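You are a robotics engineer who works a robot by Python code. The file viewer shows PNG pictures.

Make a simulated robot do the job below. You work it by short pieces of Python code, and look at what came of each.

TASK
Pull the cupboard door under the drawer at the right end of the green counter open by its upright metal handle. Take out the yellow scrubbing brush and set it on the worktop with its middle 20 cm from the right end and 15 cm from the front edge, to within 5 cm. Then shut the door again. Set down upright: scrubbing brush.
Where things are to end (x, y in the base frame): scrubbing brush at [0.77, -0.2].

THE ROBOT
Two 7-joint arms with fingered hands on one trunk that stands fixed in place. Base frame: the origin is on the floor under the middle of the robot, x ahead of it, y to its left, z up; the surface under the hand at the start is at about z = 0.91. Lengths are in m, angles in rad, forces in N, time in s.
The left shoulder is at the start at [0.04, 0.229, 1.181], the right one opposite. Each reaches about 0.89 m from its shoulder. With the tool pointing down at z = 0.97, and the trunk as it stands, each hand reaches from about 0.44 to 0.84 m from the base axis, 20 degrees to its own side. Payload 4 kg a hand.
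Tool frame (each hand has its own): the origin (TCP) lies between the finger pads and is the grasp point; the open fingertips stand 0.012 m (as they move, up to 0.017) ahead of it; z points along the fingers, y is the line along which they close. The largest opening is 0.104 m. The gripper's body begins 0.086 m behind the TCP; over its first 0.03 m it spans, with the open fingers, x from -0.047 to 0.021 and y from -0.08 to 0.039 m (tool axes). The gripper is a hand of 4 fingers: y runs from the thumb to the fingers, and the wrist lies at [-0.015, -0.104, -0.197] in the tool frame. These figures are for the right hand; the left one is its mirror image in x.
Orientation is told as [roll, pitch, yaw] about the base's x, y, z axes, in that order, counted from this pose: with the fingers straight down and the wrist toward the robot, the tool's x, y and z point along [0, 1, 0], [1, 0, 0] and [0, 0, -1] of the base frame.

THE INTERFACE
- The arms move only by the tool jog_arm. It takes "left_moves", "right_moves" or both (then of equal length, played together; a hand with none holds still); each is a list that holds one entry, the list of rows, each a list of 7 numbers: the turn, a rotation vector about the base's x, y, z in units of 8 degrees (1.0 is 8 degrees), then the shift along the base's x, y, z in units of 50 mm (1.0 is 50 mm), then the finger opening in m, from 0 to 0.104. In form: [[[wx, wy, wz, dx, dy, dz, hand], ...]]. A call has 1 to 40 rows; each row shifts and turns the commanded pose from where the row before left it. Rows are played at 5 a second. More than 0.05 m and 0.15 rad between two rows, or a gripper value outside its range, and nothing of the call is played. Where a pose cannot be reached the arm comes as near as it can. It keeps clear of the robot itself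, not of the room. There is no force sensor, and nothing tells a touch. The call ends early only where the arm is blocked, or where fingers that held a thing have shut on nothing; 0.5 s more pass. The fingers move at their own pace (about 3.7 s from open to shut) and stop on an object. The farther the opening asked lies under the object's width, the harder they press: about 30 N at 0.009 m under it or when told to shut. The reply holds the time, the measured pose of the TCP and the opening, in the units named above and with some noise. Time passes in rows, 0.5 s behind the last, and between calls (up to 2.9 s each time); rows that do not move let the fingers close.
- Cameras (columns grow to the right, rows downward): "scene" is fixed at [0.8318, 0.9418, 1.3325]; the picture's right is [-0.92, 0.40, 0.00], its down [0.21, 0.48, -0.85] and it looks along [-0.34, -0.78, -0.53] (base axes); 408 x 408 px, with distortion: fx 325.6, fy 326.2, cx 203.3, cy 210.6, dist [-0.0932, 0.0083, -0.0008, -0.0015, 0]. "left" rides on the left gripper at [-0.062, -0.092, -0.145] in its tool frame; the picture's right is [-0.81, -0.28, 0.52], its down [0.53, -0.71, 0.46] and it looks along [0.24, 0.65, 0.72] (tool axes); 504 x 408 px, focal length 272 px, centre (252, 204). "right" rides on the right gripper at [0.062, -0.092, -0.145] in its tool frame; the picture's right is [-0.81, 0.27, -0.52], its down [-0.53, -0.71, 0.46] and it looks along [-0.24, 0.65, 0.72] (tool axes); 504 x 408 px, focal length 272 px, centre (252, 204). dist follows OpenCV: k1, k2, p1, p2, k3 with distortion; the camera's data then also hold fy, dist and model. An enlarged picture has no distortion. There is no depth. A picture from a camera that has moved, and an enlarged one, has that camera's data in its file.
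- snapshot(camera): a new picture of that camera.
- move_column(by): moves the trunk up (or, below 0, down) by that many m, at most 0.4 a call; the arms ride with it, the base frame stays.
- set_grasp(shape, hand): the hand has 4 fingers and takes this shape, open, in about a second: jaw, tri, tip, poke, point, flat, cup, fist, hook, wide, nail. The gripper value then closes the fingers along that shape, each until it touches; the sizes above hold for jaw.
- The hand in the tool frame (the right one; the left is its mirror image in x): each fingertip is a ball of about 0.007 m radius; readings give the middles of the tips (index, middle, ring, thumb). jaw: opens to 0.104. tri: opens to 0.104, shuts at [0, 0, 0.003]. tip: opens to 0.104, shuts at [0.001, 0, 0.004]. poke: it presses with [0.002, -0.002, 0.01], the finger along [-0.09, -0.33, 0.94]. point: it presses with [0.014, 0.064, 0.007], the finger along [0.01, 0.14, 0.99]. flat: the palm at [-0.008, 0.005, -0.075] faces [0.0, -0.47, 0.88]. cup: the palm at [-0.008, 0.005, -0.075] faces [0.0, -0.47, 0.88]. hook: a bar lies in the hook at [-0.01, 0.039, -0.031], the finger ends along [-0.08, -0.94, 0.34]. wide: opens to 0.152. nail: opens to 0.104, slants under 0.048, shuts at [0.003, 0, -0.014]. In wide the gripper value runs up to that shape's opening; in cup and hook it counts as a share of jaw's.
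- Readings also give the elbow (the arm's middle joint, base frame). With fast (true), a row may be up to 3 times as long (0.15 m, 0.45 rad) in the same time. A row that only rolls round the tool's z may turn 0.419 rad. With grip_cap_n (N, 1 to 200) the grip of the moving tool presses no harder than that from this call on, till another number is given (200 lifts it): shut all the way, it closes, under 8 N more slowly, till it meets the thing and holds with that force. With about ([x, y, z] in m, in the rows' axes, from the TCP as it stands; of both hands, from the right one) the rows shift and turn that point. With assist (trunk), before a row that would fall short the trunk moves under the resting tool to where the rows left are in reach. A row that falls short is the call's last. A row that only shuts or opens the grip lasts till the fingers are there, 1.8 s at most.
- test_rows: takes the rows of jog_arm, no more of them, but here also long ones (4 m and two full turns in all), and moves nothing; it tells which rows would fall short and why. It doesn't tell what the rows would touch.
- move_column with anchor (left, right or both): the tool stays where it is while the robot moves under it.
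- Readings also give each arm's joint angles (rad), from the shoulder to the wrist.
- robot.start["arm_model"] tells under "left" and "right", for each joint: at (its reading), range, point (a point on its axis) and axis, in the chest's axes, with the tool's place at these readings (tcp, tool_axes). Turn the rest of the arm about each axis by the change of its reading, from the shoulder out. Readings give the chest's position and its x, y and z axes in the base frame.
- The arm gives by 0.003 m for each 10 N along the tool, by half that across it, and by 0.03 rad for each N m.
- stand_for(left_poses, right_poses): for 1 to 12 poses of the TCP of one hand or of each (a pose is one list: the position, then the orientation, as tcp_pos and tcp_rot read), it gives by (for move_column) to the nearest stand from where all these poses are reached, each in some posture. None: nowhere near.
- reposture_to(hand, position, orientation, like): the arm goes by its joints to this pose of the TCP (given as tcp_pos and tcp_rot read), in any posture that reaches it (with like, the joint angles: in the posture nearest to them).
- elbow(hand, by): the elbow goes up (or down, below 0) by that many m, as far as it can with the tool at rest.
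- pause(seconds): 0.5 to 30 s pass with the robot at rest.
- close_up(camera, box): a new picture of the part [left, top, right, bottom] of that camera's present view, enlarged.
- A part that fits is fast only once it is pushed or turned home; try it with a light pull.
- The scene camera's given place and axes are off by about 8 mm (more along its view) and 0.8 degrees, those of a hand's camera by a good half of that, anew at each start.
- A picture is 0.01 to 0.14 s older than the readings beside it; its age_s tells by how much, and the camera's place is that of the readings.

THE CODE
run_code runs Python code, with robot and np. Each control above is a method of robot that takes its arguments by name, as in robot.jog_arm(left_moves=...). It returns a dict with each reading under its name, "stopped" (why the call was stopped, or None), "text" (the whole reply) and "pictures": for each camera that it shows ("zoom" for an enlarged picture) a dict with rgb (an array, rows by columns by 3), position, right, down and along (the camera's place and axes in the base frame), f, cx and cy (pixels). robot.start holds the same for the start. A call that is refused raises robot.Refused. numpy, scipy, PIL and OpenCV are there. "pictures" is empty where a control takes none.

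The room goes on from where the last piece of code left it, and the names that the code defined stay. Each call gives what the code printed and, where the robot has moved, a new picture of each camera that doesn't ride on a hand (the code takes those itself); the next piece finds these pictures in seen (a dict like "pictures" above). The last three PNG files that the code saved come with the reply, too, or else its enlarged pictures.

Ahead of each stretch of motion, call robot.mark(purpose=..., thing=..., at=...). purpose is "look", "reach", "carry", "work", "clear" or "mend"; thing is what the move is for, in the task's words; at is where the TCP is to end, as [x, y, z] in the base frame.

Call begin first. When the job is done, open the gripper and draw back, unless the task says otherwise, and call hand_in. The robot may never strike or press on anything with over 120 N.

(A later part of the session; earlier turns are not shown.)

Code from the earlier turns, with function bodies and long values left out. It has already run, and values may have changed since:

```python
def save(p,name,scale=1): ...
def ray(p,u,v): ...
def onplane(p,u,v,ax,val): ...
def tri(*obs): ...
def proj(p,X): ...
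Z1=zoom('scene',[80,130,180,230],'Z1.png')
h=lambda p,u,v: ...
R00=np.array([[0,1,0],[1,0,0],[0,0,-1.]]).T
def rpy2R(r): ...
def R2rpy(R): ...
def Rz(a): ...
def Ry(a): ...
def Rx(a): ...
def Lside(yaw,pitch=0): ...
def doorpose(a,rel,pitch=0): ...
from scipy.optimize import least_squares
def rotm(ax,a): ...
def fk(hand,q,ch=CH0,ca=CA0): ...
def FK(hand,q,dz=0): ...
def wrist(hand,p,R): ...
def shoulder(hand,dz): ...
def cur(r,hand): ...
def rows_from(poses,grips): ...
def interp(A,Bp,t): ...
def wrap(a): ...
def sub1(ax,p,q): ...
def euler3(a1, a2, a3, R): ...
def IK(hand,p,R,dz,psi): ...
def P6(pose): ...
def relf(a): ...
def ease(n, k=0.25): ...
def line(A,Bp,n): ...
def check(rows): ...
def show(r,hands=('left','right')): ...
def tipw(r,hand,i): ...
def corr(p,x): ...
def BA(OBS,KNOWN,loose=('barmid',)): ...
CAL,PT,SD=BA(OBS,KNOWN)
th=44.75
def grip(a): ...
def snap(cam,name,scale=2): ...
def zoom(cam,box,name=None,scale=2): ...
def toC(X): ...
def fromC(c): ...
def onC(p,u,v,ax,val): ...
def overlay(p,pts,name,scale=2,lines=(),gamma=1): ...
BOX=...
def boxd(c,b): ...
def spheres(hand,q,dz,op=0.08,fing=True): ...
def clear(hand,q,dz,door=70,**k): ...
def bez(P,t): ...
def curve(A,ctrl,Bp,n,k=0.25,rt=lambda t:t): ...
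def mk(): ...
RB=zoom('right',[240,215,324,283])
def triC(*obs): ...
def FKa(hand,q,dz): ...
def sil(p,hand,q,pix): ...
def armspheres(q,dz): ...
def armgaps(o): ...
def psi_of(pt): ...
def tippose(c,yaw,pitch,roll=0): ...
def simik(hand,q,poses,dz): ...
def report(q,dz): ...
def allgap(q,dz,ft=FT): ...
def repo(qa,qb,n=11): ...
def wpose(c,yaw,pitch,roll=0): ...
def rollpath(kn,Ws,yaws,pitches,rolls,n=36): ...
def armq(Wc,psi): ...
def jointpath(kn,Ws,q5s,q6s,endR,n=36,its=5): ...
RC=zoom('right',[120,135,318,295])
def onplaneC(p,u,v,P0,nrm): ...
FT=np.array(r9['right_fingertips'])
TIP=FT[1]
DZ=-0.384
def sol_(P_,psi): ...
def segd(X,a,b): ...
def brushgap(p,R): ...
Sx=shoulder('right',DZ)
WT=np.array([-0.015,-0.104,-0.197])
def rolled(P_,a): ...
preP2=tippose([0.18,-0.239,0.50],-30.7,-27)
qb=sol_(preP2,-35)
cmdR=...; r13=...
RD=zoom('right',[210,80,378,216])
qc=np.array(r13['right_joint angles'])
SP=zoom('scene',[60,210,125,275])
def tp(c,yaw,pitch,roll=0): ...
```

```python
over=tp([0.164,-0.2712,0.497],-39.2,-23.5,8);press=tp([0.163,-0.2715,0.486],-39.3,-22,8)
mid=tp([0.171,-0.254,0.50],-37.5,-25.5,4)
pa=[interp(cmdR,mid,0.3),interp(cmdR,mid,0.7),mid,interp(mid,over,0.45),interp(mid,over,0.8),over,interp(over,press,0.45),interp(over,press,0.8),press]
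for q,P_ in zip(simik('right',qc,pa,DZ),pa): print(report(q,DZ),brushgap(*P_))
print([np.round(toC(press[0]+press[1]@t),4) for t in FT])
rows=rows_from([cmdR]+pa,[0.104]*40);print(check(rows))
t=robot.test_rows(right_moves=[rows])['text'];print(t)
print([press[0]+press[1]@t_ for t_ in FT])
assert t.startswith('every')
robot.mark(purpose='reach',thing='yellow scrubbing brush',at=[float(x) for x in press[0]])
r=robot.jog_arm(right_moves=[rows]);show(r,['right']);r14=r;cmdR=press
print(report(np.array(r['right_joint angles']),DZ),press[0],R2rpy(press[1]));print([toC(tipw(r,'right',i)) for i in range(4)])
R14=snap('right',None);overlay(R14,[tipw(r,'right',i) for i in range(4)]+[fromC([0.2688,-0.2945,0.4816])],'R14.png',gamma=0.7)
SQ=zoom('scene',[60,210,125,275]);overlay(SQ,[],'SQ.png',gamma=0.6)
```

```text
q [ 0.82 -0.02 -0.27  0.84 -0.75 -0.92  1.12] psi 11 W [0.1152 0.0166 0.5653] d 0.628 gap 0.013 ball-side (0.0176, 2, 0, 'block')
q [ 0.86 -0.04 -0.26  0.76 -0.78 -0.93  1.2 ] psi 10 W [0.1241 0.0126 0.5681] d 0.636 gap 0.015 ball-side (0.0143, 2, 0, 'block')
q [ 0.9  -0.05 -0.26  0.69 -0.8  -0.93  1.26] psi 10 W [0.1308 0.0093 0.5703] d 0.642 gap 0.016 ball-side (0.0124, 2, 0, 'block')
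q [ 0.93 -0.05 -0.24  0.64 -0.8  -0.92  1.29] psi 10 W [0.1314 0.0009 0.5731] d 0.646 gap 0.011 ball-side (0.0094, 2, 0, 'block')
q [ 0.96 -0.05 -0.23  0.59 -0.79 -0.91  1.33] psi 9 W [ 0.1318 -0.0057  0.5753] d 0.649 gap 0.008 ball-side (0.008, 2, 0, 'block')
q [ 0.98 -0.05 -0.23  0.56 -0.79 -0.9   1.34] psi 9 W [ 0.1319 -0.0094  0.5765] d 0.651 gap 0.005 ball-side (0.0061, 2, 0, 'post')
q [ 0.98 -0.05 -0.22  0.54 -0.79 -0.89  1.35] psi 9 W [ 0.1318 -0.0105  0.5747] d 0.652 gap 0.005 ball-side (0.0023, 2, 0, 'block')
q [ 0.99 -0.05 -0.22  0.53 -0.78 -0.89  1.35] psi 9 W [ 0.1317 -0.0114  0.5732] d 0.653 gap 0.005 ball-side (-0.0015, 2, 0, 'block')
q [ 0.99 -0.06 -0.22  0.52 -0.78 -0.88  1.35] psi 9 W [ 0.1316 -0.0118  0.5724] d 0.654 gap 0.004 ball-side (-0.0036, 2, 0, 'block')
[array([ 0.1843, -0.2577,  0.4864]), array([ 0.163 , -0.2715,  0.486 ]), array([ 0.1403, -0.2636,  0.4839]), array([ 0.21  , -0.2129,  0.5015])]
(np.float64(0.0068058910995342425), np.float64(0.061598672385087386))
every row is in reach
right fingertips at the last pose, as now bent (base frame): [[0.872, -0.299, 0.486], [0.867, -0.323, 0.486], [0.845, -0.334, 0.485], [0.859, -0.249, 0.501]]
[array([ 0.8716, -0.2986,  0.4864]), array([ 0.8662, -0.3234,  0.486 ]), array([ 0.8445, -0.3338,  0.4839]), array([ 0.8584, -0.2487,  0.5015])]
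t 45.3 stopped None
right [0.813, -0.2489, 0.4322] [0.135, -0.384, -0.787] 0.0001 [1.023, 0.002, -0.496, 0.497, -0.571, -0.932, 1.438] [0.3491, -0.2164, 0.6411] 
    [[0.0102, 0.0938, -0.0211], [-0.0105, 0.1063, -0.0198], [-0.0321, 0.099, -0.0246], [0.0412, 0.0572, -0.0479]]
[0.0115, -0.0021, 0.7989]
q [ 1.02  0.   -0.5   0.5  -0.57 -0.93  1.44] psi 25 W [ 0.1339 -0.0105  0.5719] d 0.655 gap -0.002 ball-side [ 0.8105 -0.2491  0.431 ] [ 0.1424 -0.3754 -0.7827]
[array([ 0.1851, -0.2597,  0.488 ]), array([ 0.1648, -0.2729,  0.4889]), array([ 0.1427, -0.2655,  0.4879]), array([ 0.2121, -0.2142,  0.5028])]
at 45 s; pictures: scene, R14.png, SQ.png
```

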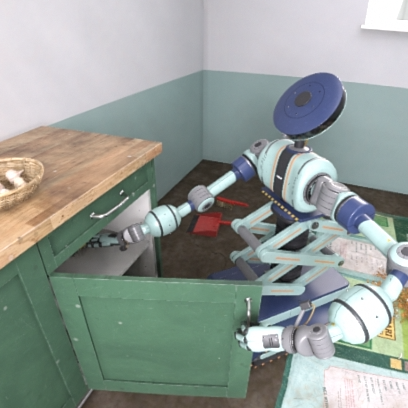

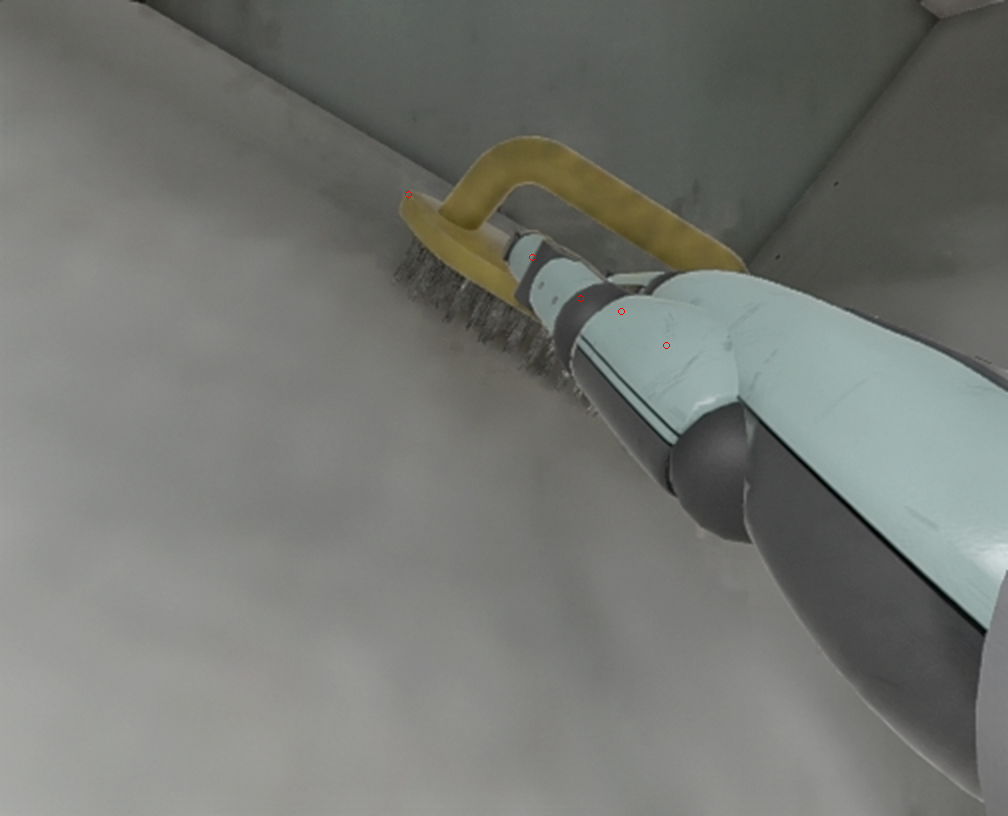

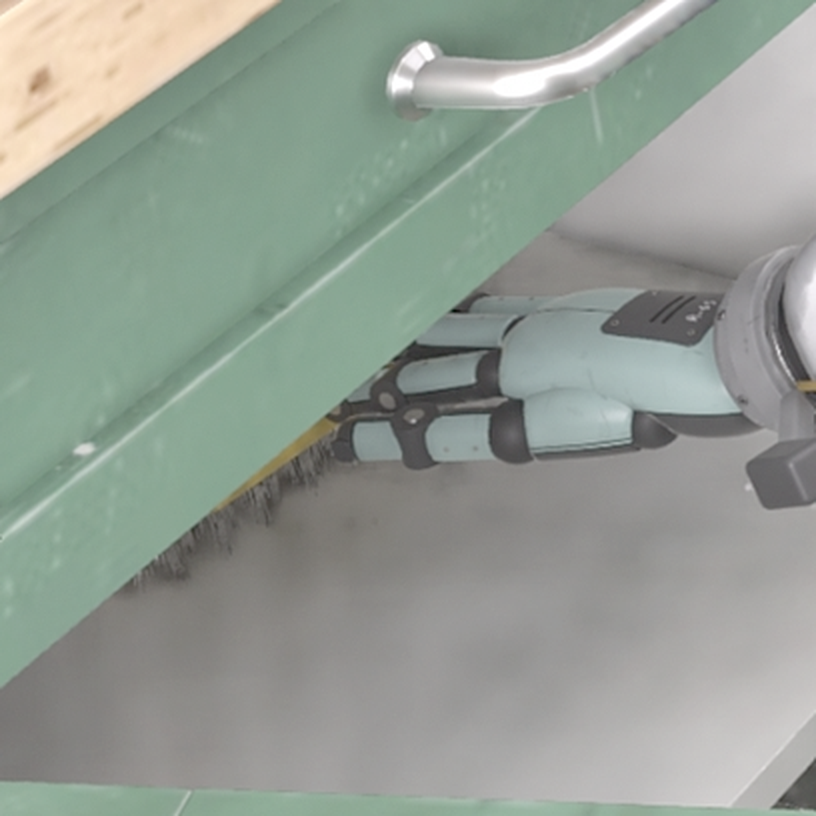

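```python
qc=np.array(r14['right_joint angles'])
e1=tp([0.129,-0.25,0.486],-49,-22,8)
pa=[interp(press,e1,t) for t in (0.06,0.17,0.29,0.38)]
for q in simik('right',qc,pa+[e1],DZ): print(report(q,DZ))
rows=rows_from([cmdR]+pa,[0.104]*40);print(check(rows))
robot.mark(purpose='work',thing='yellow scrubbing brush',at=[float(x) for x in e1[0]])
r=robot.jog_arm(right_moves=[rows]);show(r,['right']);r15=r;cmdR=pa[-1]
print(report(np.array(r['right_joint angles']),DZ),cmdR[0],R2rpy(cmdR[1]));print([toC(tipw(r,'right',i)) for i in range(4)])
R15=snap('right',None);overlay(R15,[tipw(r,'right',i) for i in range(4)]+[fromC([0.2688,-0.2945,0.4816])],'R15.png',gamma=0.7)
SR=zoom('scene',[60,210,125,275]);overlay(SR,[],'SR.png',gamma=0.6)
```

```text
q [ 1.01  0.01 -0.49  0.53 -0.56 -0.94  1.43] psi 25 W [ 0.1322 -0.0103  0.5724] d 0.653 gap -0.003 ball-side
q [ 1.    0.01 -0.49  0.54 -0.57 -0.97  1.44] psi 25 W [ 0.1333 -0.0076  0.5724] d 0.652 gap -0.001 ball-side
q [ 1.    0.   -0.49  0.55 -0.58 -1.    1.45] psi 24 W [ 0.1345 -0.0047  0.5724] d 0.652 gap 0.002 ball-side
q [ 0.99  0.   -0.49  0.56 -0.58 -1.01  1.46] psi 24 W [ 0.1354 -0.0025  0.5724] d 0.651 gap 0.003 ball-side
q [ 0.97 -0.01 -0.49  0.6  -0.62 -1.14  1.52] psi 23 W [0.1418 0.0112 0.5724] d 0.648 gap 0.015 ball-side
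(np.float64(0.0031155072476425367), np.float64(0.020315632493214063))
t 46.7 stopped None
right [0.8022, -0.2492, 0.4313] [0.138, -0.383, -0.845] 0.0001 [1.009, 0.031, -0.618, 0.565, -0.485, -1.035, 1.503] [0.3443, -0.2217, 0.6358] 
    [[0.0115, 0.0952, -0.0234], [-0.0111, 0.1075, -0.02], [-0.0328, 0.0984, -0.0257], [0.0412, 0.0572, -0.0479]]
[0.0115, -0.0021, 0.799]
q [ 1.01  0.03 -0.62  0.56 -0.48 -1.03  1.5 ] psi 32 W [ 0.1365 -0.0003  0.5719] d 0.651 gap 0.001 ball-side [ 0.8007 -0.2492  0.431 ] [ 0.1424 -0.3754 -0.847 ]
[array([ 0.1735, -0.2531,  0.4898]), array([ 0.1509, -0.2657,  0.4884]), array([ 0.1292, -0.255 ,  0.4875]), array([ 0.2021, -0.2088,  0.5019])]
at 47 s; pictures: scene, R15.png, SR.png
```

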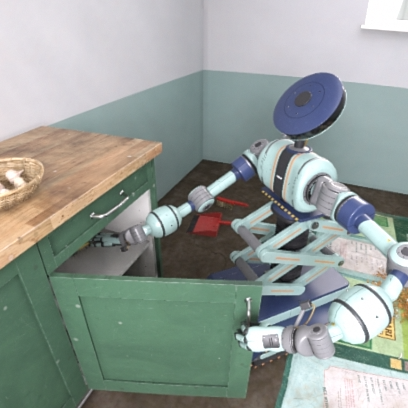

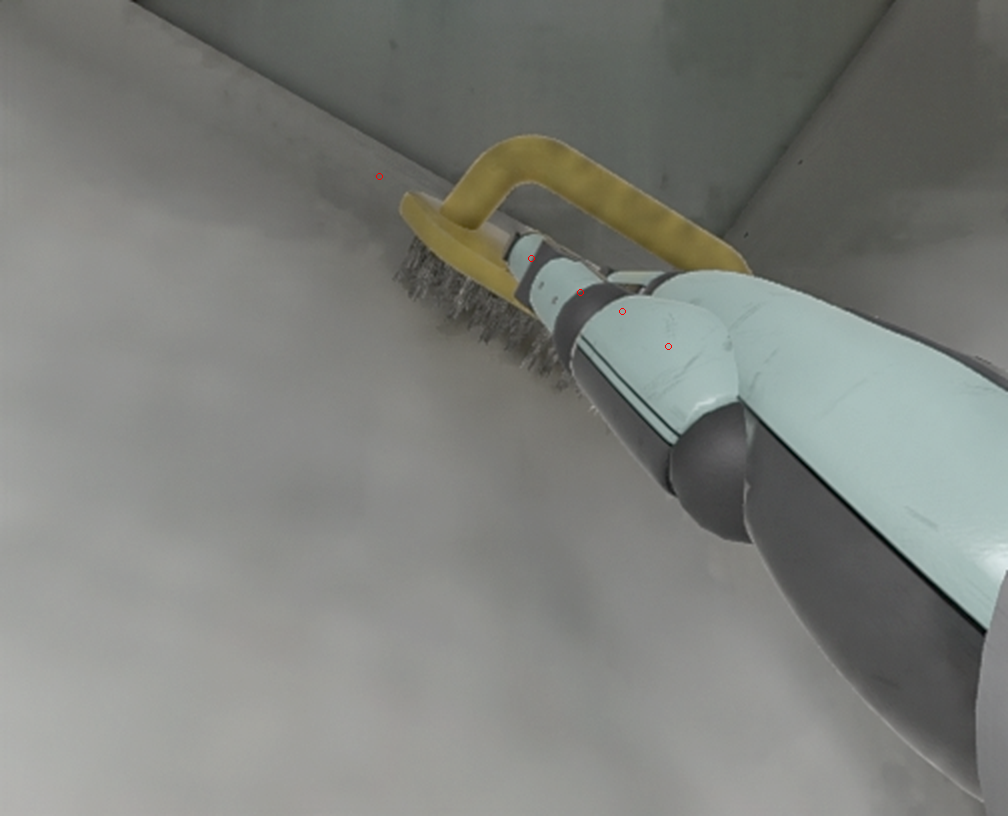

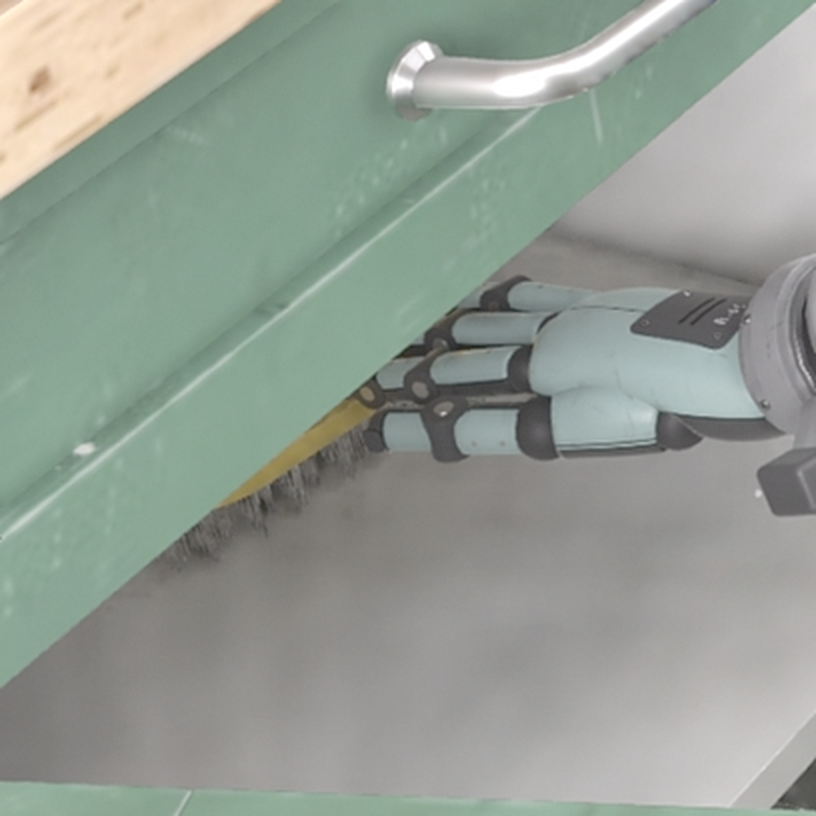

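```python
print(toC(cmdR[0]+cmdR[1]@TIP))
e2=tp([0.149,-0.245,0.486],-43.5,-22,8)
pa=[interp(cmdR,e2,t) for t in (0.2,0.6,1.0)]
rows=rows_from([cmdR]+pa,[0.104]*40);print(check(rows))
e3=tp([0.165,-0.09,0.486],-27,-22,8)
robot.mark(purpose='work',thing='yellow scrubbing brush',at=[float(x) for x in e3[0]])
r=robot.jog_arm(right_moves=[rows]);show(r,['right']);r16=r;cmdR=pa[-1]
print(report(np.array(r['right_joint angles']),DZ),cmdR[0],R2rpy(cmdR[1]));print([toC(tipw(r,'right',i)) for i in range(4)])
R16=snap('right',None);overlay(R16,[tipw(r,'right',i) for i in range(4)],'R16.png',gamma=0.7)
SS=zoom('scene',[60,210,125,275]);overlay(SS,[],'SS.png',gamma=0.6)
```

```text
[ 0.15   -0.2636  0.486 ]
(np.float64(0.007386508264397837), np.float64(0.0035883969421003025))
t 47.8 stopped None
right [0.7876, -0.235, 0.4345] [0.139, -0.385, -0.854] 0.0001 [0.951, 0.045, -0.616, 0.702, -0.489, -1.122, 1.484] [0.3342, -0.2245, 0.6195] 
    [[0.011, 0.0927, -0.0199], [-0.0109, 0.1056, -0.0173], [-0.0337, 0.0971, -0.0235], [0.0412, 0.0572, -0.0479]]
[0.0113, -0.0021, 0.799]
q [ 0.95  0.04 -0.62  0.7  -0.49 -1.12  1.48] psi 31 W [0.1373 0.0177 0.5738] d 0.641 gap 0.010 ball-side [ 0.7875 -0.2362  0.431 ] [ 0.1424 -0.3754 -0.856 ]
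[array([ 0.1725, -0.2317,  0.489 ]), array([ 0.1503, -0.2443,  0.4886]), array([ 0.1275, -0.2338,  0.4882]), array([ 0.2014, -0.1885,  0.5052])]
at 48 s; pictures: scene, R16.png, SS.png
```

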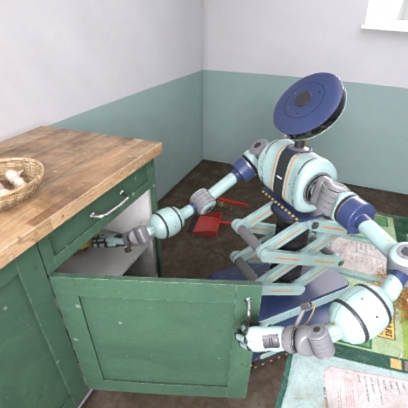

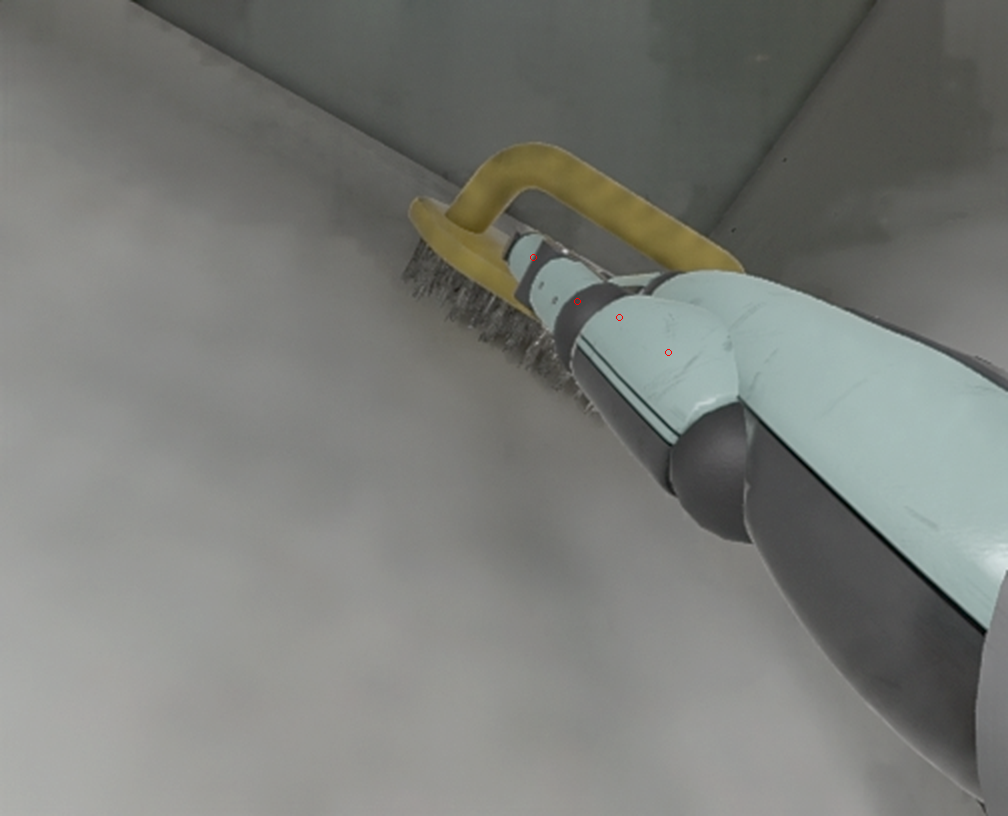

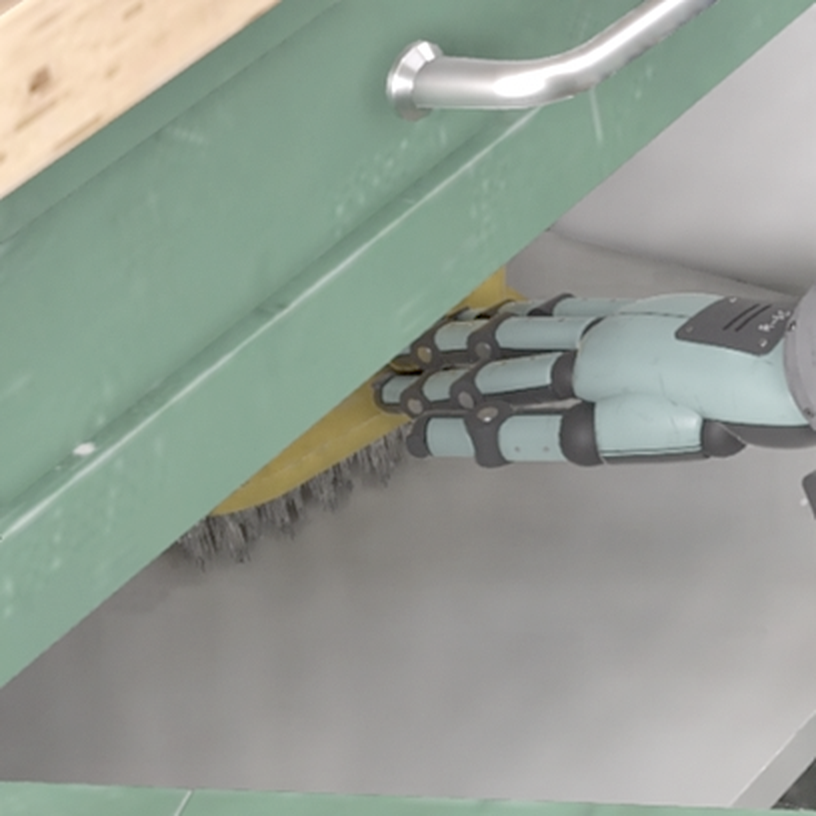

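```python
qc=np.array(r16['right_joint angles'])
e2b=tp([0.149,-0.245,0.4835],-43.5,-22,8)
e3=tp([0.165,-0.095,0.4835],-27,-22,8)
pa=line(e2b,e3,16)
for q in simik('right',qc,pa,DZ)[::3]: print(report(q,DZ))
rows=rows_from([cmdR]+pa,[0.104]*40);print(check(rows))
t=robot.test_rows(right_moves=[rows])['text'];assert t.startswith('every'),t
robot.mark(purpose='work',thing='yellow scrubbing brush',at=[float(x) for x in e3[0]])
r=robot.jog_arm(right_moves=[rows]);show(r,['right']);r17=r;cmdR=pa[-1]
print(report(np.array(r['right_joint angles']),DZ),cmdR[0],R2rpy(cmdR[1]));print([toC(tipw(r,'right',i)) for i in range(4)])
R17=snap('right',None);overlay(R17,[tipw(r,'right',i) for i in range(4)],'R17.png',gamma=0.7)
ST=zoom('scene',[85,205,165,285]);overlay(ST,[],'ST.png',gamma=0.8)
```

```text
q [ 0.95  0.04 -0.61  0.7  -0.48 -1.12  1.49] psi 31 W [0.1361 0.0177 0.5699] d 0.641 gap 0.010 ball-side
q [ 0.86  0.08 -0.62  0.89 -0.47 -1.18  1.43] psi 31 W [0.1268 0.0398 0.5699] d 0.622 gap 0.020 ball-side
q [ 0.76  0.12 -0.64  1.11 -0.45 -1.24  1.37] psi 30 W [0.1121 0.0745 0.5699] d 0.593 gap 0.024 palm2-shelf
q [ 0.68  0.14 -0.66  1.28 -0.44 -1.29  1.32] psi 30 W [0.0977 0.1083 0.5699] d 0.566 gap 0.024 palm2-shelf
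q [ 0.61  0.16 -0.69  1.42 -0.43 -1.32  1.29] psi 30 W [0.0842 0.1399 0.5699] d 0.541 gap 0.033 palm2-shelf
q [ 0.59  0.17 -0.7   1.46 -0.43 -1.33  1.28] psi 30 W [0.079  0.152  0.5699] d 0.532 gap 0.041 palm2-shelf
(np.float64(0.012679888626788966), np.float64(0.0239982772149221))
t 51.5 stopped None
right [0.6738, -0.1367, 0.4322] [0.138, -0.387, -0.566] 0.0001 [0.592, 0.168, -0.703, 1.471, -0.442, -1.335, 1.271] [0.2503, -0.2686, 0.5286] 
    [[0.0125, 0.0962, -0.024], [-0.0106, 0.106, -0.0186], [-0.0331, 0.0978, -0.0232], [0.0412, 0.0572, -0.0479]]
[0.0112, -0.0022, 0.7982]
q [ 0.59  0.17 -0.7   1.47 -0.44 -1.34  1.27] psi 30 W [0.0791 0.1529 0.5725] d 0.531 gap 0.045 palm2-shelf [ 0.6731 -0.1359  0.4285] [ 0.1424 -0.3754 -0.568 ]
[array([ 0.1843, -0.0789,  0.4921]), array([ 0.1654, -0.0958,  0.4879]), array([ 0.1412, -0.0929,  0.4862]), array([ 0.1984, -0.0279,  0.503 ])]
at 51 s; pictures: scene, R17.png, ST.png
```

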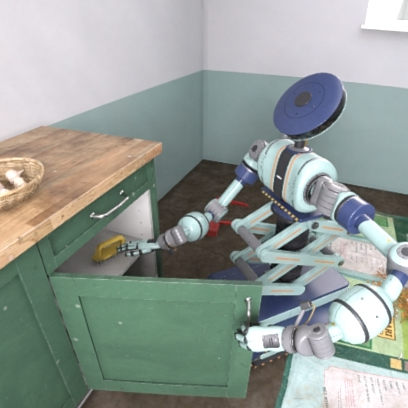

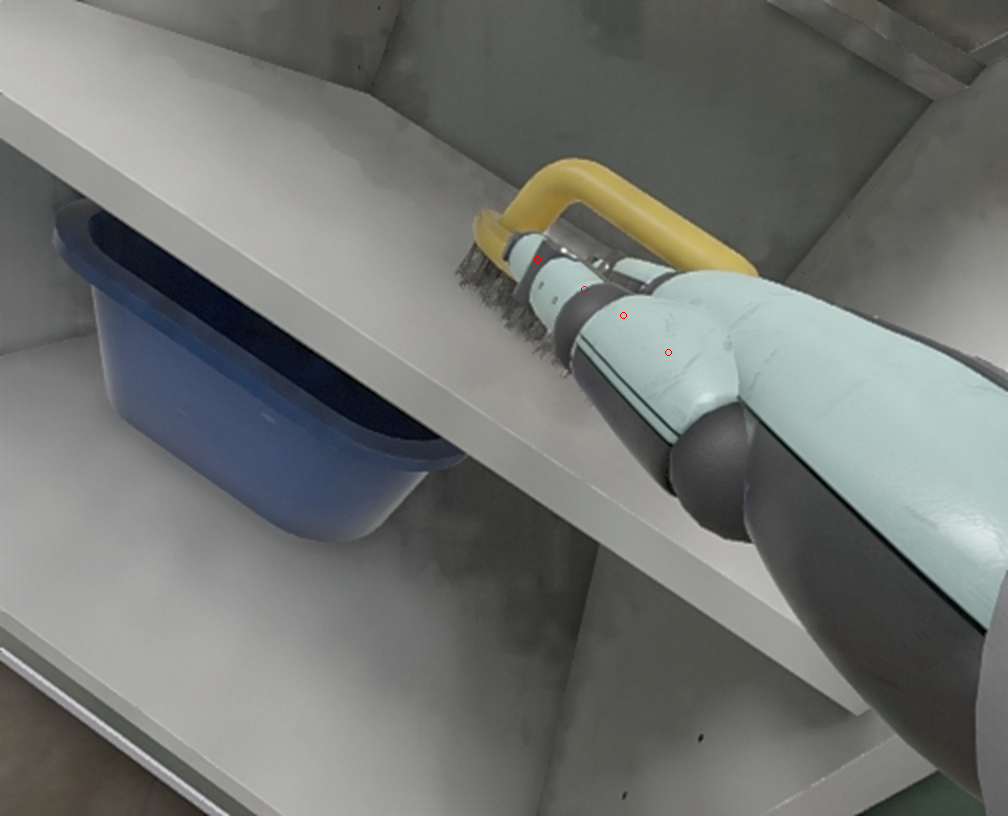

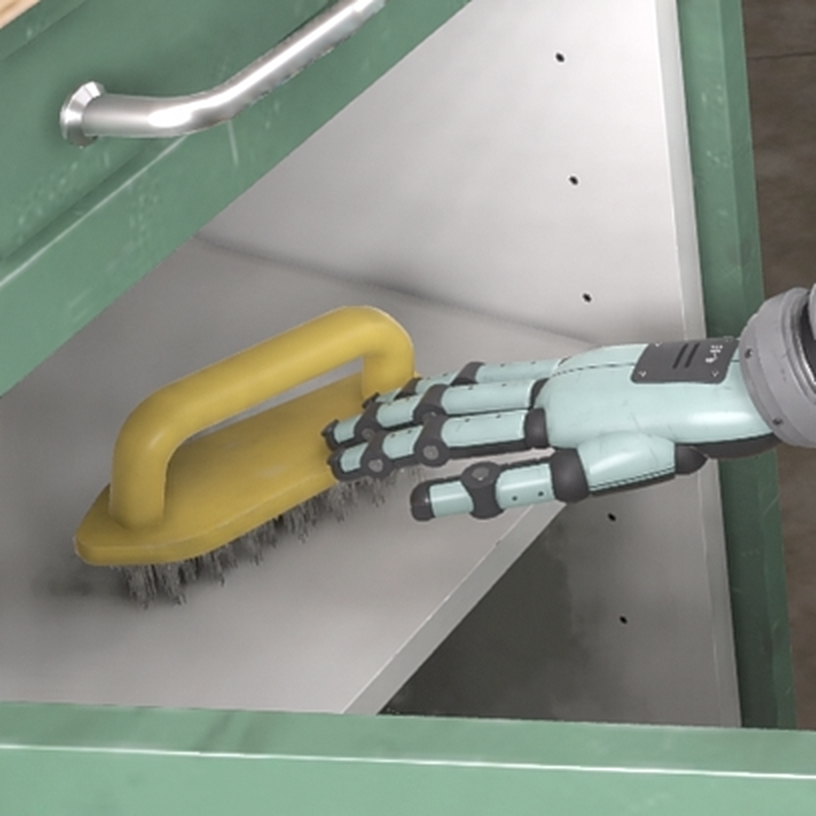

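```python
print('tip',triC(h(ST,77,545),h(R17,483,209)),onC(*h(ST,77,545),2,0.481))
fl=onC(*h(ST,137,512),2,0.481);fr=onC(*h(ST,388,385),2,0.481);print('feet',fl,fr,np.degrees(np.arctan2(*(fl-fr)[[1,0]])),np.linalg.norm(fl-fr))
b1=onC(*h(ST,200,399),2,0.52);b2=onC(*h(ST,320,344),2,0.52);print('bar',b1,b2,np.degrees(np.arctan2(*(b1-b2)[[1,0]])))
bc=(fl+fr)/2;bc[2]=0.52;beta=np.degrees(np.arctan2(*(fl-fr)[[1,0]]))
def gp(c,yaw,pitch,roll=0):
    return fromC(c),Rz(yaw)@Ry(pitch)@R00@rotm(np.array([0,1.,0]),np.radians(roll))
for pitch in (-25,-35,-45,-55):
    G=gp(bc,beta-90+th,pitch)
    for psi in (30,50): print(pitch,report(sol_(G,psi),DZ))
print('target',toC([0.77,-0.2,0.91]),'corner',onC(*h(Z1,667,111),2,0.9095))
for dz in (-0.384,-0.3,-0.2,-0.1):
  for yaw in (-30,-10,10):
    P_=(np.array([0.77,-0.2,0.986]),Rz(yaw)@Ry(-35)@R00)
    out=[]
    for psi in (0,30,60,90):
        o=[x for x in IK('right',*P_,dz,psi) if x[1][5]<0 and abs(x[1][1])<1.5]
        out.append((round(float(o[0][0]),2),allgap(o[0][1],dz,[])))
    print(dz,yaw,out)
```

```text
tip (array([ 0.258 , -0.1587,  0.4819]), array([ 0.8543, -0.1764,  0.4819]), [0.0007, 0.0007]) [ 0.2563 -0.1603  0.481 ]
feet [ 0.2298 -0.1513  0.481 ] [ 0.1174 -0.1062  0.481 ] -21.839684616732953 0.12118555070906002
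bar [ 0.197  -0.1376  0.52  ] [ 0.1461 -0.1148  0.52  ] -24.11931186255412
Traceback (most recent call last):
  File "code34", line 24, in report
    p,R,pt,o=armspheres(q,dz);g=armgaps(o);i,j=np.unravel_index(g.argmin(),g.shape)
             ~~~~~~~~~~^^^^^^
  File "code32", line 4, in armspheres
    p,R,pt,ax=FKa('right',q,dz);S,E,F,W=pt[1],pt[3],pt[4],pt[5]
              ~~~^^^^^^^^^^^^^^
  File "code31", line 3, in FKa
    p_,R_,pts,axs=fk(hand,q);o=np.array([0,0,dz])
                  ~~^^^^^^^^
  File "code5", line 15, in fk
    Ri=rotm(m['ax'][i],q[i]-m['at'][i]);ti=m['pt'][i]-Ri@m['pt'][i]
                       ~^^^
TypeError: 'NoneType' object is not subscriptable
at 51 s; pictures: none, as the robot has not moved
```

```python
print(fromC(bc))
for roll in (-14,14):
    G=gp(bc,beta-90+th+6,-35,roll);print(roll,toC(wrist('right',*G)))
G=gp(bc,beta-90+th+6,-35,14);G=(G[0]+0.004*G[1][:,2],G[1])
PG=(G[0]-0.05*G[1][:,2],G[1])
qc=np.array(r17['right_joint angles'])
t0=cmdR[0]+cmdR[1]@TIP;t1=PG[0]+PG[1]@TIP;print(toC(t1))
tpth=curve((t0,cmdR[1]),[fromC([0.165,-0.092,0.53]),fromC([0.175,-0.045,0.58])],(t1,PG[1]),12)
pa=[(p_-R_@TIP,R_) for p_,R_ in tpth]
bu=np.array([np.cos(np.radians(beta)),np.sin(np.radians(beta)),0]);nb=np.array([-bu[1],bu[0],0]);BP=np.array([*fr[:2],0])
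qs=simik('right',qc,pa+[G],DZ)
for q,P_ in zip(qs,pa+[G]): print(report(q,DZ),toC(P_[0]+P_[1]@TIP),brushgap(*P_))
rows=rows_from([cmdR]+pa,[0.104]*40);print(check(rows))
print(robot.test_rows(right_moves=[rows_from([cmdR]+pa+[G],[0.104]*40)])['text'])
print('target',toC([0.77,-0.2,0.91]),'corner',onC(*h(Z1,667,111),2,0.9095))
for dz in (-0.384,-0.3,-0.2):
  for yaw in (0,25,50):
    P_=(np.array([0.77,-0.2,0.983]),Rz(yaw)@G[1])
    out=[]
    for psi in (0,30,60,90):
        o=[x for x in IK('right',*P_,dz,psi) if x[1][5]<0 and abs(x[1][1])<1.5]
        if o: out.append((round(float(o[0][0]),2),allgap(o[0][1],dz,[])))
    print(dz,yaw,out)
```

```text
[ 0.7733 -0.2146  0.52  ]
-14 [0.2592 0.0516 0.6199]
14 [0.1664 0.0736 0.614 ]
[ 0.1342 -0.1714  0.6303]
q [ 0.59  0.16 -0.7   1.46 -0.44 -1.34  1.28] psi 30 W [0.081  0.1534 0.5723] d 0.532 gap 0.044 palm2-shelf [ 0.165  -0.0947  0.4871] (-0.0025, 2, 0, 'block')
q [ 0.6   0.14 -0.7   1.46 -0.47 -1.37  1.29] psi 29 W [0.087  0.1583 0.5794] d 0.532 gap 0.053 palm2-shelf [ 0.1653 -0.0929  0.4979] (0.0081, 2, 0, 'block')
q [ 0.63  0.12 -0.71  1.46 -0.51 -1.42  1.3 ] psi 29 W [0.0975 0.1673 0.5909] d 0.533 gap 0.068 palm2-shelf [ 0.1658 -0.0887  0.5157] (0.0136, 2, 0, 'bar')
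q [ 0.65  0.08 -0.71  1.45 -0.56 -1.48  1.32] psi 28 W [0.1098 0.1765 0.6049] d 0.535 gap 0.087 palm2-shelf [ 0.166  -0.0845  0.5371] (0.0206, 2, 0, 'bar')
q [ 0.69  0.06 -0.72  1.43 -0.6  -1.53  1.33] psi 28 W [0.1208 0.1799 0.6192] d 0.538 gap 0.103 palm2-shelf [ 0.1645 -0.0853  0.5588] (0.0326, 2, 0, 'bar')
q [ 0.72  0.04 -0.71  1.4  -0.63 -1.56  1.35] psi 28 W [0.1298 0.1749 0.6314] d 0.544 gap 0.103 palm2-drawer [ 0.1608 -0.0936  0.5785] (0.0439, 2, 0, 'bar')
q [ 0.76  0.03 -0.7   1.36 -0.66 -1.57  1.37] psi 28 W [0.1375 0.1634 0.6399] d 0.552 gap 0.089 palm2-drawer [ 0.1555 -0.1076  0.5944] (0.0544, 2, 0, 'bar')
q [ 0.8   0.03 -0.69  1.3  -0.68 -1.56  1.4 ] psi 29 W [0.1448 0.1483 0.6452] d 0.563 gap 0.078 palm-drawer [ 0.1497 -0.1245  0.6071] (0.0629, 2, 0.02, 'bar')
q [ 0.84  0.03 -0.68  1.22 -0.7  -1.55  1.43] psi 29 W [0.1519 0.1308 0.6483] d 0.576 gap 0.068 palm-drawer [ 0.1436 -0.1427  0.6174] (0.0695, 2, 0.04, 'bar')
q [ 0.87  0.02 -0.67  1.15 -0.72 -1.54  1.47] psi 29 W [0.1579 0.1151 0.6498] d 0.587 gap 0.060 flange-drawer [ 0.1384 -0.1585  0.6249] (0.0743, 2, 0.04, 'bar')
q [ 0.9   0.02 -0.66  1.1  -0.73 -1.53  1.5 ] psi 30 W [0.1614 0.1052 0.6504] d 0.594 gap 0.055 flange-drawer [ 0.1353 -0.1682  0.629 ] (0.0781, 2, 0.04, 'bar')
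q [ 0.91  0.02 -0.66  1.09 -0.73 -1.53  1.5 ] psi 30 W [0.1626 0.1018 0.6505] d 0.597 gap 0.053 flange-drawer [ 0.1342 -0.1714  0.6303] (0.0794, 2, 0.04, 'bar')
q [ 0.94  0.   -0.66  0.87 -0.74 -1.39  1.63] psi 31 W [0.1667 0.0717 0.6108] d 0.625 gap 0.053 ball-side [ 0.1382 -0.2015  0.5906] (0.0486, 0, 0.04, 'bar')
(np.float64(0.02317355343790498), np.float64(0.0571436302235635))
every row is in reach
right fingertips at the last pose, as now bent (base frame): [[0.811, -0.269, 0.593], [0.8, -0.291, 0.591], [0.777, -0.297, 0.586], [0.808, -0.215, 0.595]]
target [ 0.1815 -0.1161  0.91  ] corner [-0.0199  0.0402  0.9095]
-0.384 0 [(0.12, (0.073, 'ball', 'top')), (0.21, (0.065, 'ball', 'top')), (0.29, (0.066, 'ball', 'top')), (0.33, (0.075, 'ball', 'top'))]
-0.384 25 [(0.21, (0.025, 'ball', 'top')), (0.45, (0.008, 'ball', 'top')), (0.51, (0.019, 'ball', 'top')), (0.63, (0.05, 'ball', 'top'))]
-0.384 50 [(0.38, (-0.018, 'ball', 'top')), (0.64, (-0.015, 'ball', 'top')), (0.82, (0.021, 'ball', 'top')), (0.89, (0.062, 'ball', 'top'))]
-0.3 0 [(0.1, (0.062, 'ball', 'top')), (0.3, (0.046, 'ball', 'top')), (0.28, (0.048, 'elbow', 'top')), (0.31, (0.073, 'elbow', 'top'))]
-0.3 25 [(0.22, (0.026, 'ball', 'top')), (0.48, (0.006, 'ball', 'top')), (0.48, (0.024, 'ball', 'top')), (0.6, (0.064, 'ball', 'top'))]
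-0.3 50 [(0.38, (-0.016, 'ball', 'top')), (0.69, (-0.01, 'ball', 'top')), (0.84, (0.034, 'ball', 'top')), (1.01, (0.078, 'ball', 'top'))]
-0.2 0 [(0.12, (0.067, 'ball', 'top')), (0.34, (0.048, 'ball', 'top')), (0.23, (0.049, 'elbow', 'top')), (0.26, (0.089, 'ball', 'top'))]
-0.2 25 [(0.23, (0.035, 'ball', 'top')), (0.54, (0.014, 'ball', 'top')), (0.5, (0.036, 'ball', 'top')), (0.59, (0.083, 'ball', 'top'))]
-0.2 50 [(0.38, (-0.005, 'ball', 'top')), (0.72, (0.002, 'ball', 'top')), (0.91, (0.05, 'ball', 'top')), (1.01, (0.093, 'ball', 'top'))]
at 51 s; pictures: scene
```

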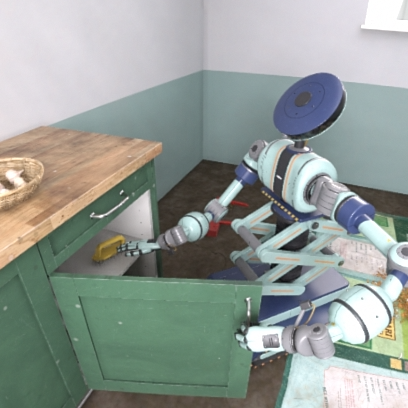

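```python
BOX['top']=([-0.028,-0.62,0.872],[2,0.042,0.91])
robot.mark(purpose='reach',thing='yellow scrubbing brush',at=[float(x) for x in G[0]])
r=robot.jog_arm(right_moves=[rows]);show(r,['right']);cmdR=pa[-1]
assert r['stopped'] is None
R18=snap('right',None);overlay(R18,[fromC(bc)],'R18.png',gamma=0.7)
SU=zoom('scene',[85,205,165,285]);overlay(SU,[fromC(bc),fromC(fl),fromC(fr)],'SU.png',gamma=0.8)
r=robot.set_grasp(shape='jaw',hand='right');show(r,['right']);r18=r
print(report(np.array(r['right_joint angles']),DZ),cmdR[0],R2rpy(cmdR[1]))
```

```text
t 54.3 stopped None
right [0.7531, -0.197, 0.5569] [0.243, -0.61, -1.065] 0.0001 [0.908, 0.012, -0.656, 1.08, -0.737, -1.527, 1.504] [0.3275, -0.2156, 0.6022] 
    [[0.0125, 0.0962, -0.024], [-0.0111, 0.1028, -0.0152], [-0.0331, 0.0972, -0.0238], [0.0412, 0.0572, -0.0479]]
[0.0116, -0.0022, 0.7984]
t 55.2 stopped None
right [0.7528, -0.1967, 0.5567] [0.243, -0.61, -1.065] 0.0999 [0.908, 0.012, -0.658, 1.08, -0.737, -1.527, 1.503] [0.3272, -0.214, 0.6035] 
    [[0.0058, 0.0589, 0.0022], [-0.0109, 0.0613, 0.0038], [-0.0276, 0.0637, -0.001], [0.0083, -0.0532, 0.0042]]
[0.0116, -0.0022, 0.7984]
q [ 0.91  0.01 -0.66  1.08 -0.74 -1.53  1.5 ] psi 30 W [0.164  0.1023 0.6512] d 0.598 gap 0.053 flange-drawer [ 0.7512 -0.1975  0.5566] [ 0.2443 -0.6109 -1.0662]
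at 55 s; pictures: scene, R18.png, SU.png
```

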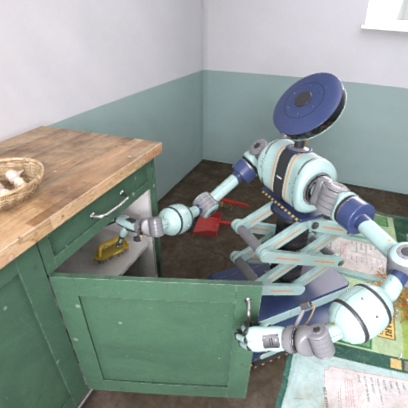

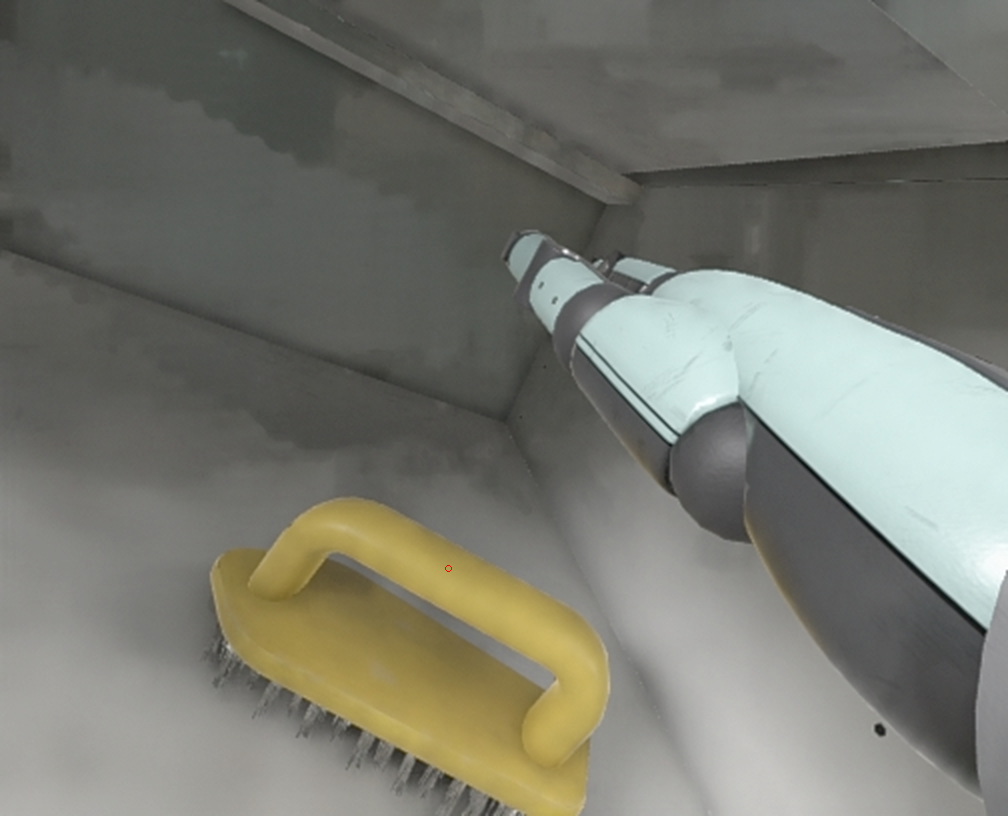

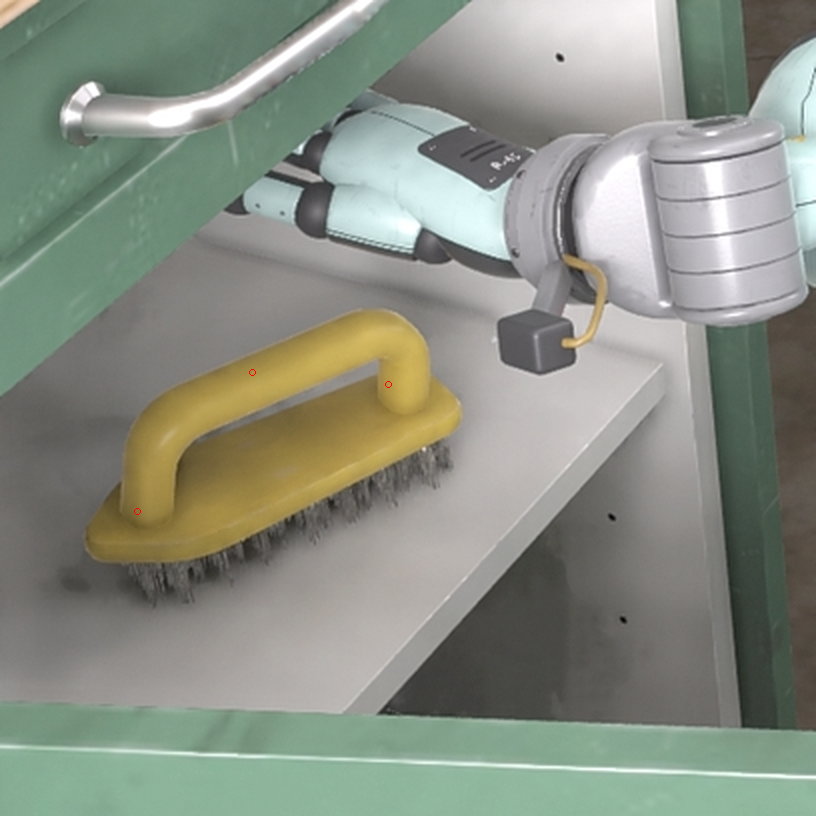

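```python
a_=triC(h(SU,147,510),h(R18,271,582));b_=triC(h(SU,405,398),h(R18,545,740));print(a_,b_)
fl,fr=a_[0],b_[0];bc=(fl+fr)/2;bc[2]=0.5205;beta=np.degrees(np.arctan2(*(fl-fr)[[1,0]]));print(bc,beta)
print(onC(*h(R18,452,577),2,0.5205),onC(*h(SU,268,372),2,0.5205))
G=gp(bc,beta-90+th+2,-35,14);G=(G[0]+0.003*G[1][:,2],G[1])
pa=line(cmdR,G,6)
print(report(simik('right',r18['right_joint angles'],pa,DZ)[-1],DZ))
rows=rows_from([cmdR]+pa,[0.05]*6)+[[0,0,0,0,0,0,0.0]]*2;print(check(rows))
t=robot.test_rows(right_moves=[rows])['text'];assert t.startswith('every'),t
robot.mark(purpose='reach',thing='yellow scrubbing brush',at=[float(x) for x in G[0]])
r=robot.jog_arm(right_moves=[rows]);show(r,['right']);cmdR=G;r19=r
print(report(np.array(r['right_joint angles']),DZ),cmdR[0],R2rpy(cmdR[1]))
R19=snap('right',None);overlay(R19,[fromC(bc)],'R19.png',gamma=0.7)
SV=zoom('scene',[85,205,165,285]);overlay(SV,[fromC(bc),fromC(fl),fromC(fr)],'SV.png',gamma=0.8)
```

```text
(array([ 0.2318, -0.1438,  0.4857]), array([ 0.8252, -0.1843,  0.4857]), [0.0002, 0.0002]) (array([ 0.1242, -0.093 ,  0.4831]), array([ 0.713 , -0.2239,  0.4831]), [0.0004, 0.0004])
[ 0.178  -0.1184  0.5205] -25.298885446003805
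[ 0.1729 -0.1236  0.5205] [ 0.1714 -0.1226  0.5205]
q [ 1.03 -0.1  -0.65  0.65 -0.79 -1.46  1.74] psi 29 W [0.1971 0.0819 0.6121] d 0.645 gap 0.077 ball-side
(np.float64(0.00936063044756781), np.float64(0.027897345865343235))
t 59.7 stopped None
right [0.77, -0.2055, 0.5169] [0.238, -0.609, -1.191] 0.0069 [1.056, -0.068, -0.794, 0.651, -0.646, -1.499, 1.772] [0.3451, -0.1845, 0.6486] 
    [[0.0054, 0.0143, 0.0029], [-0.0101, 0.0018, 0.0013], [-0.0272, 0.0088, -0.0007], [0.002, 0.0068, -0.0045]]
[0.0117, -0.0022, 0.7982]
q [ 1.06 -0.07 -0.79  0.65 -0.65 -1.5   1.77] psi 38 W [0.1967 0.082  0.612 ] d 0.645 gap 0.070 ball-side [ 0.7704 -0.2054  0.5181] [ 0.2443 -0.6109 -1.1964]
at 60 s; pictures: scene, R19.png, SV.png
```

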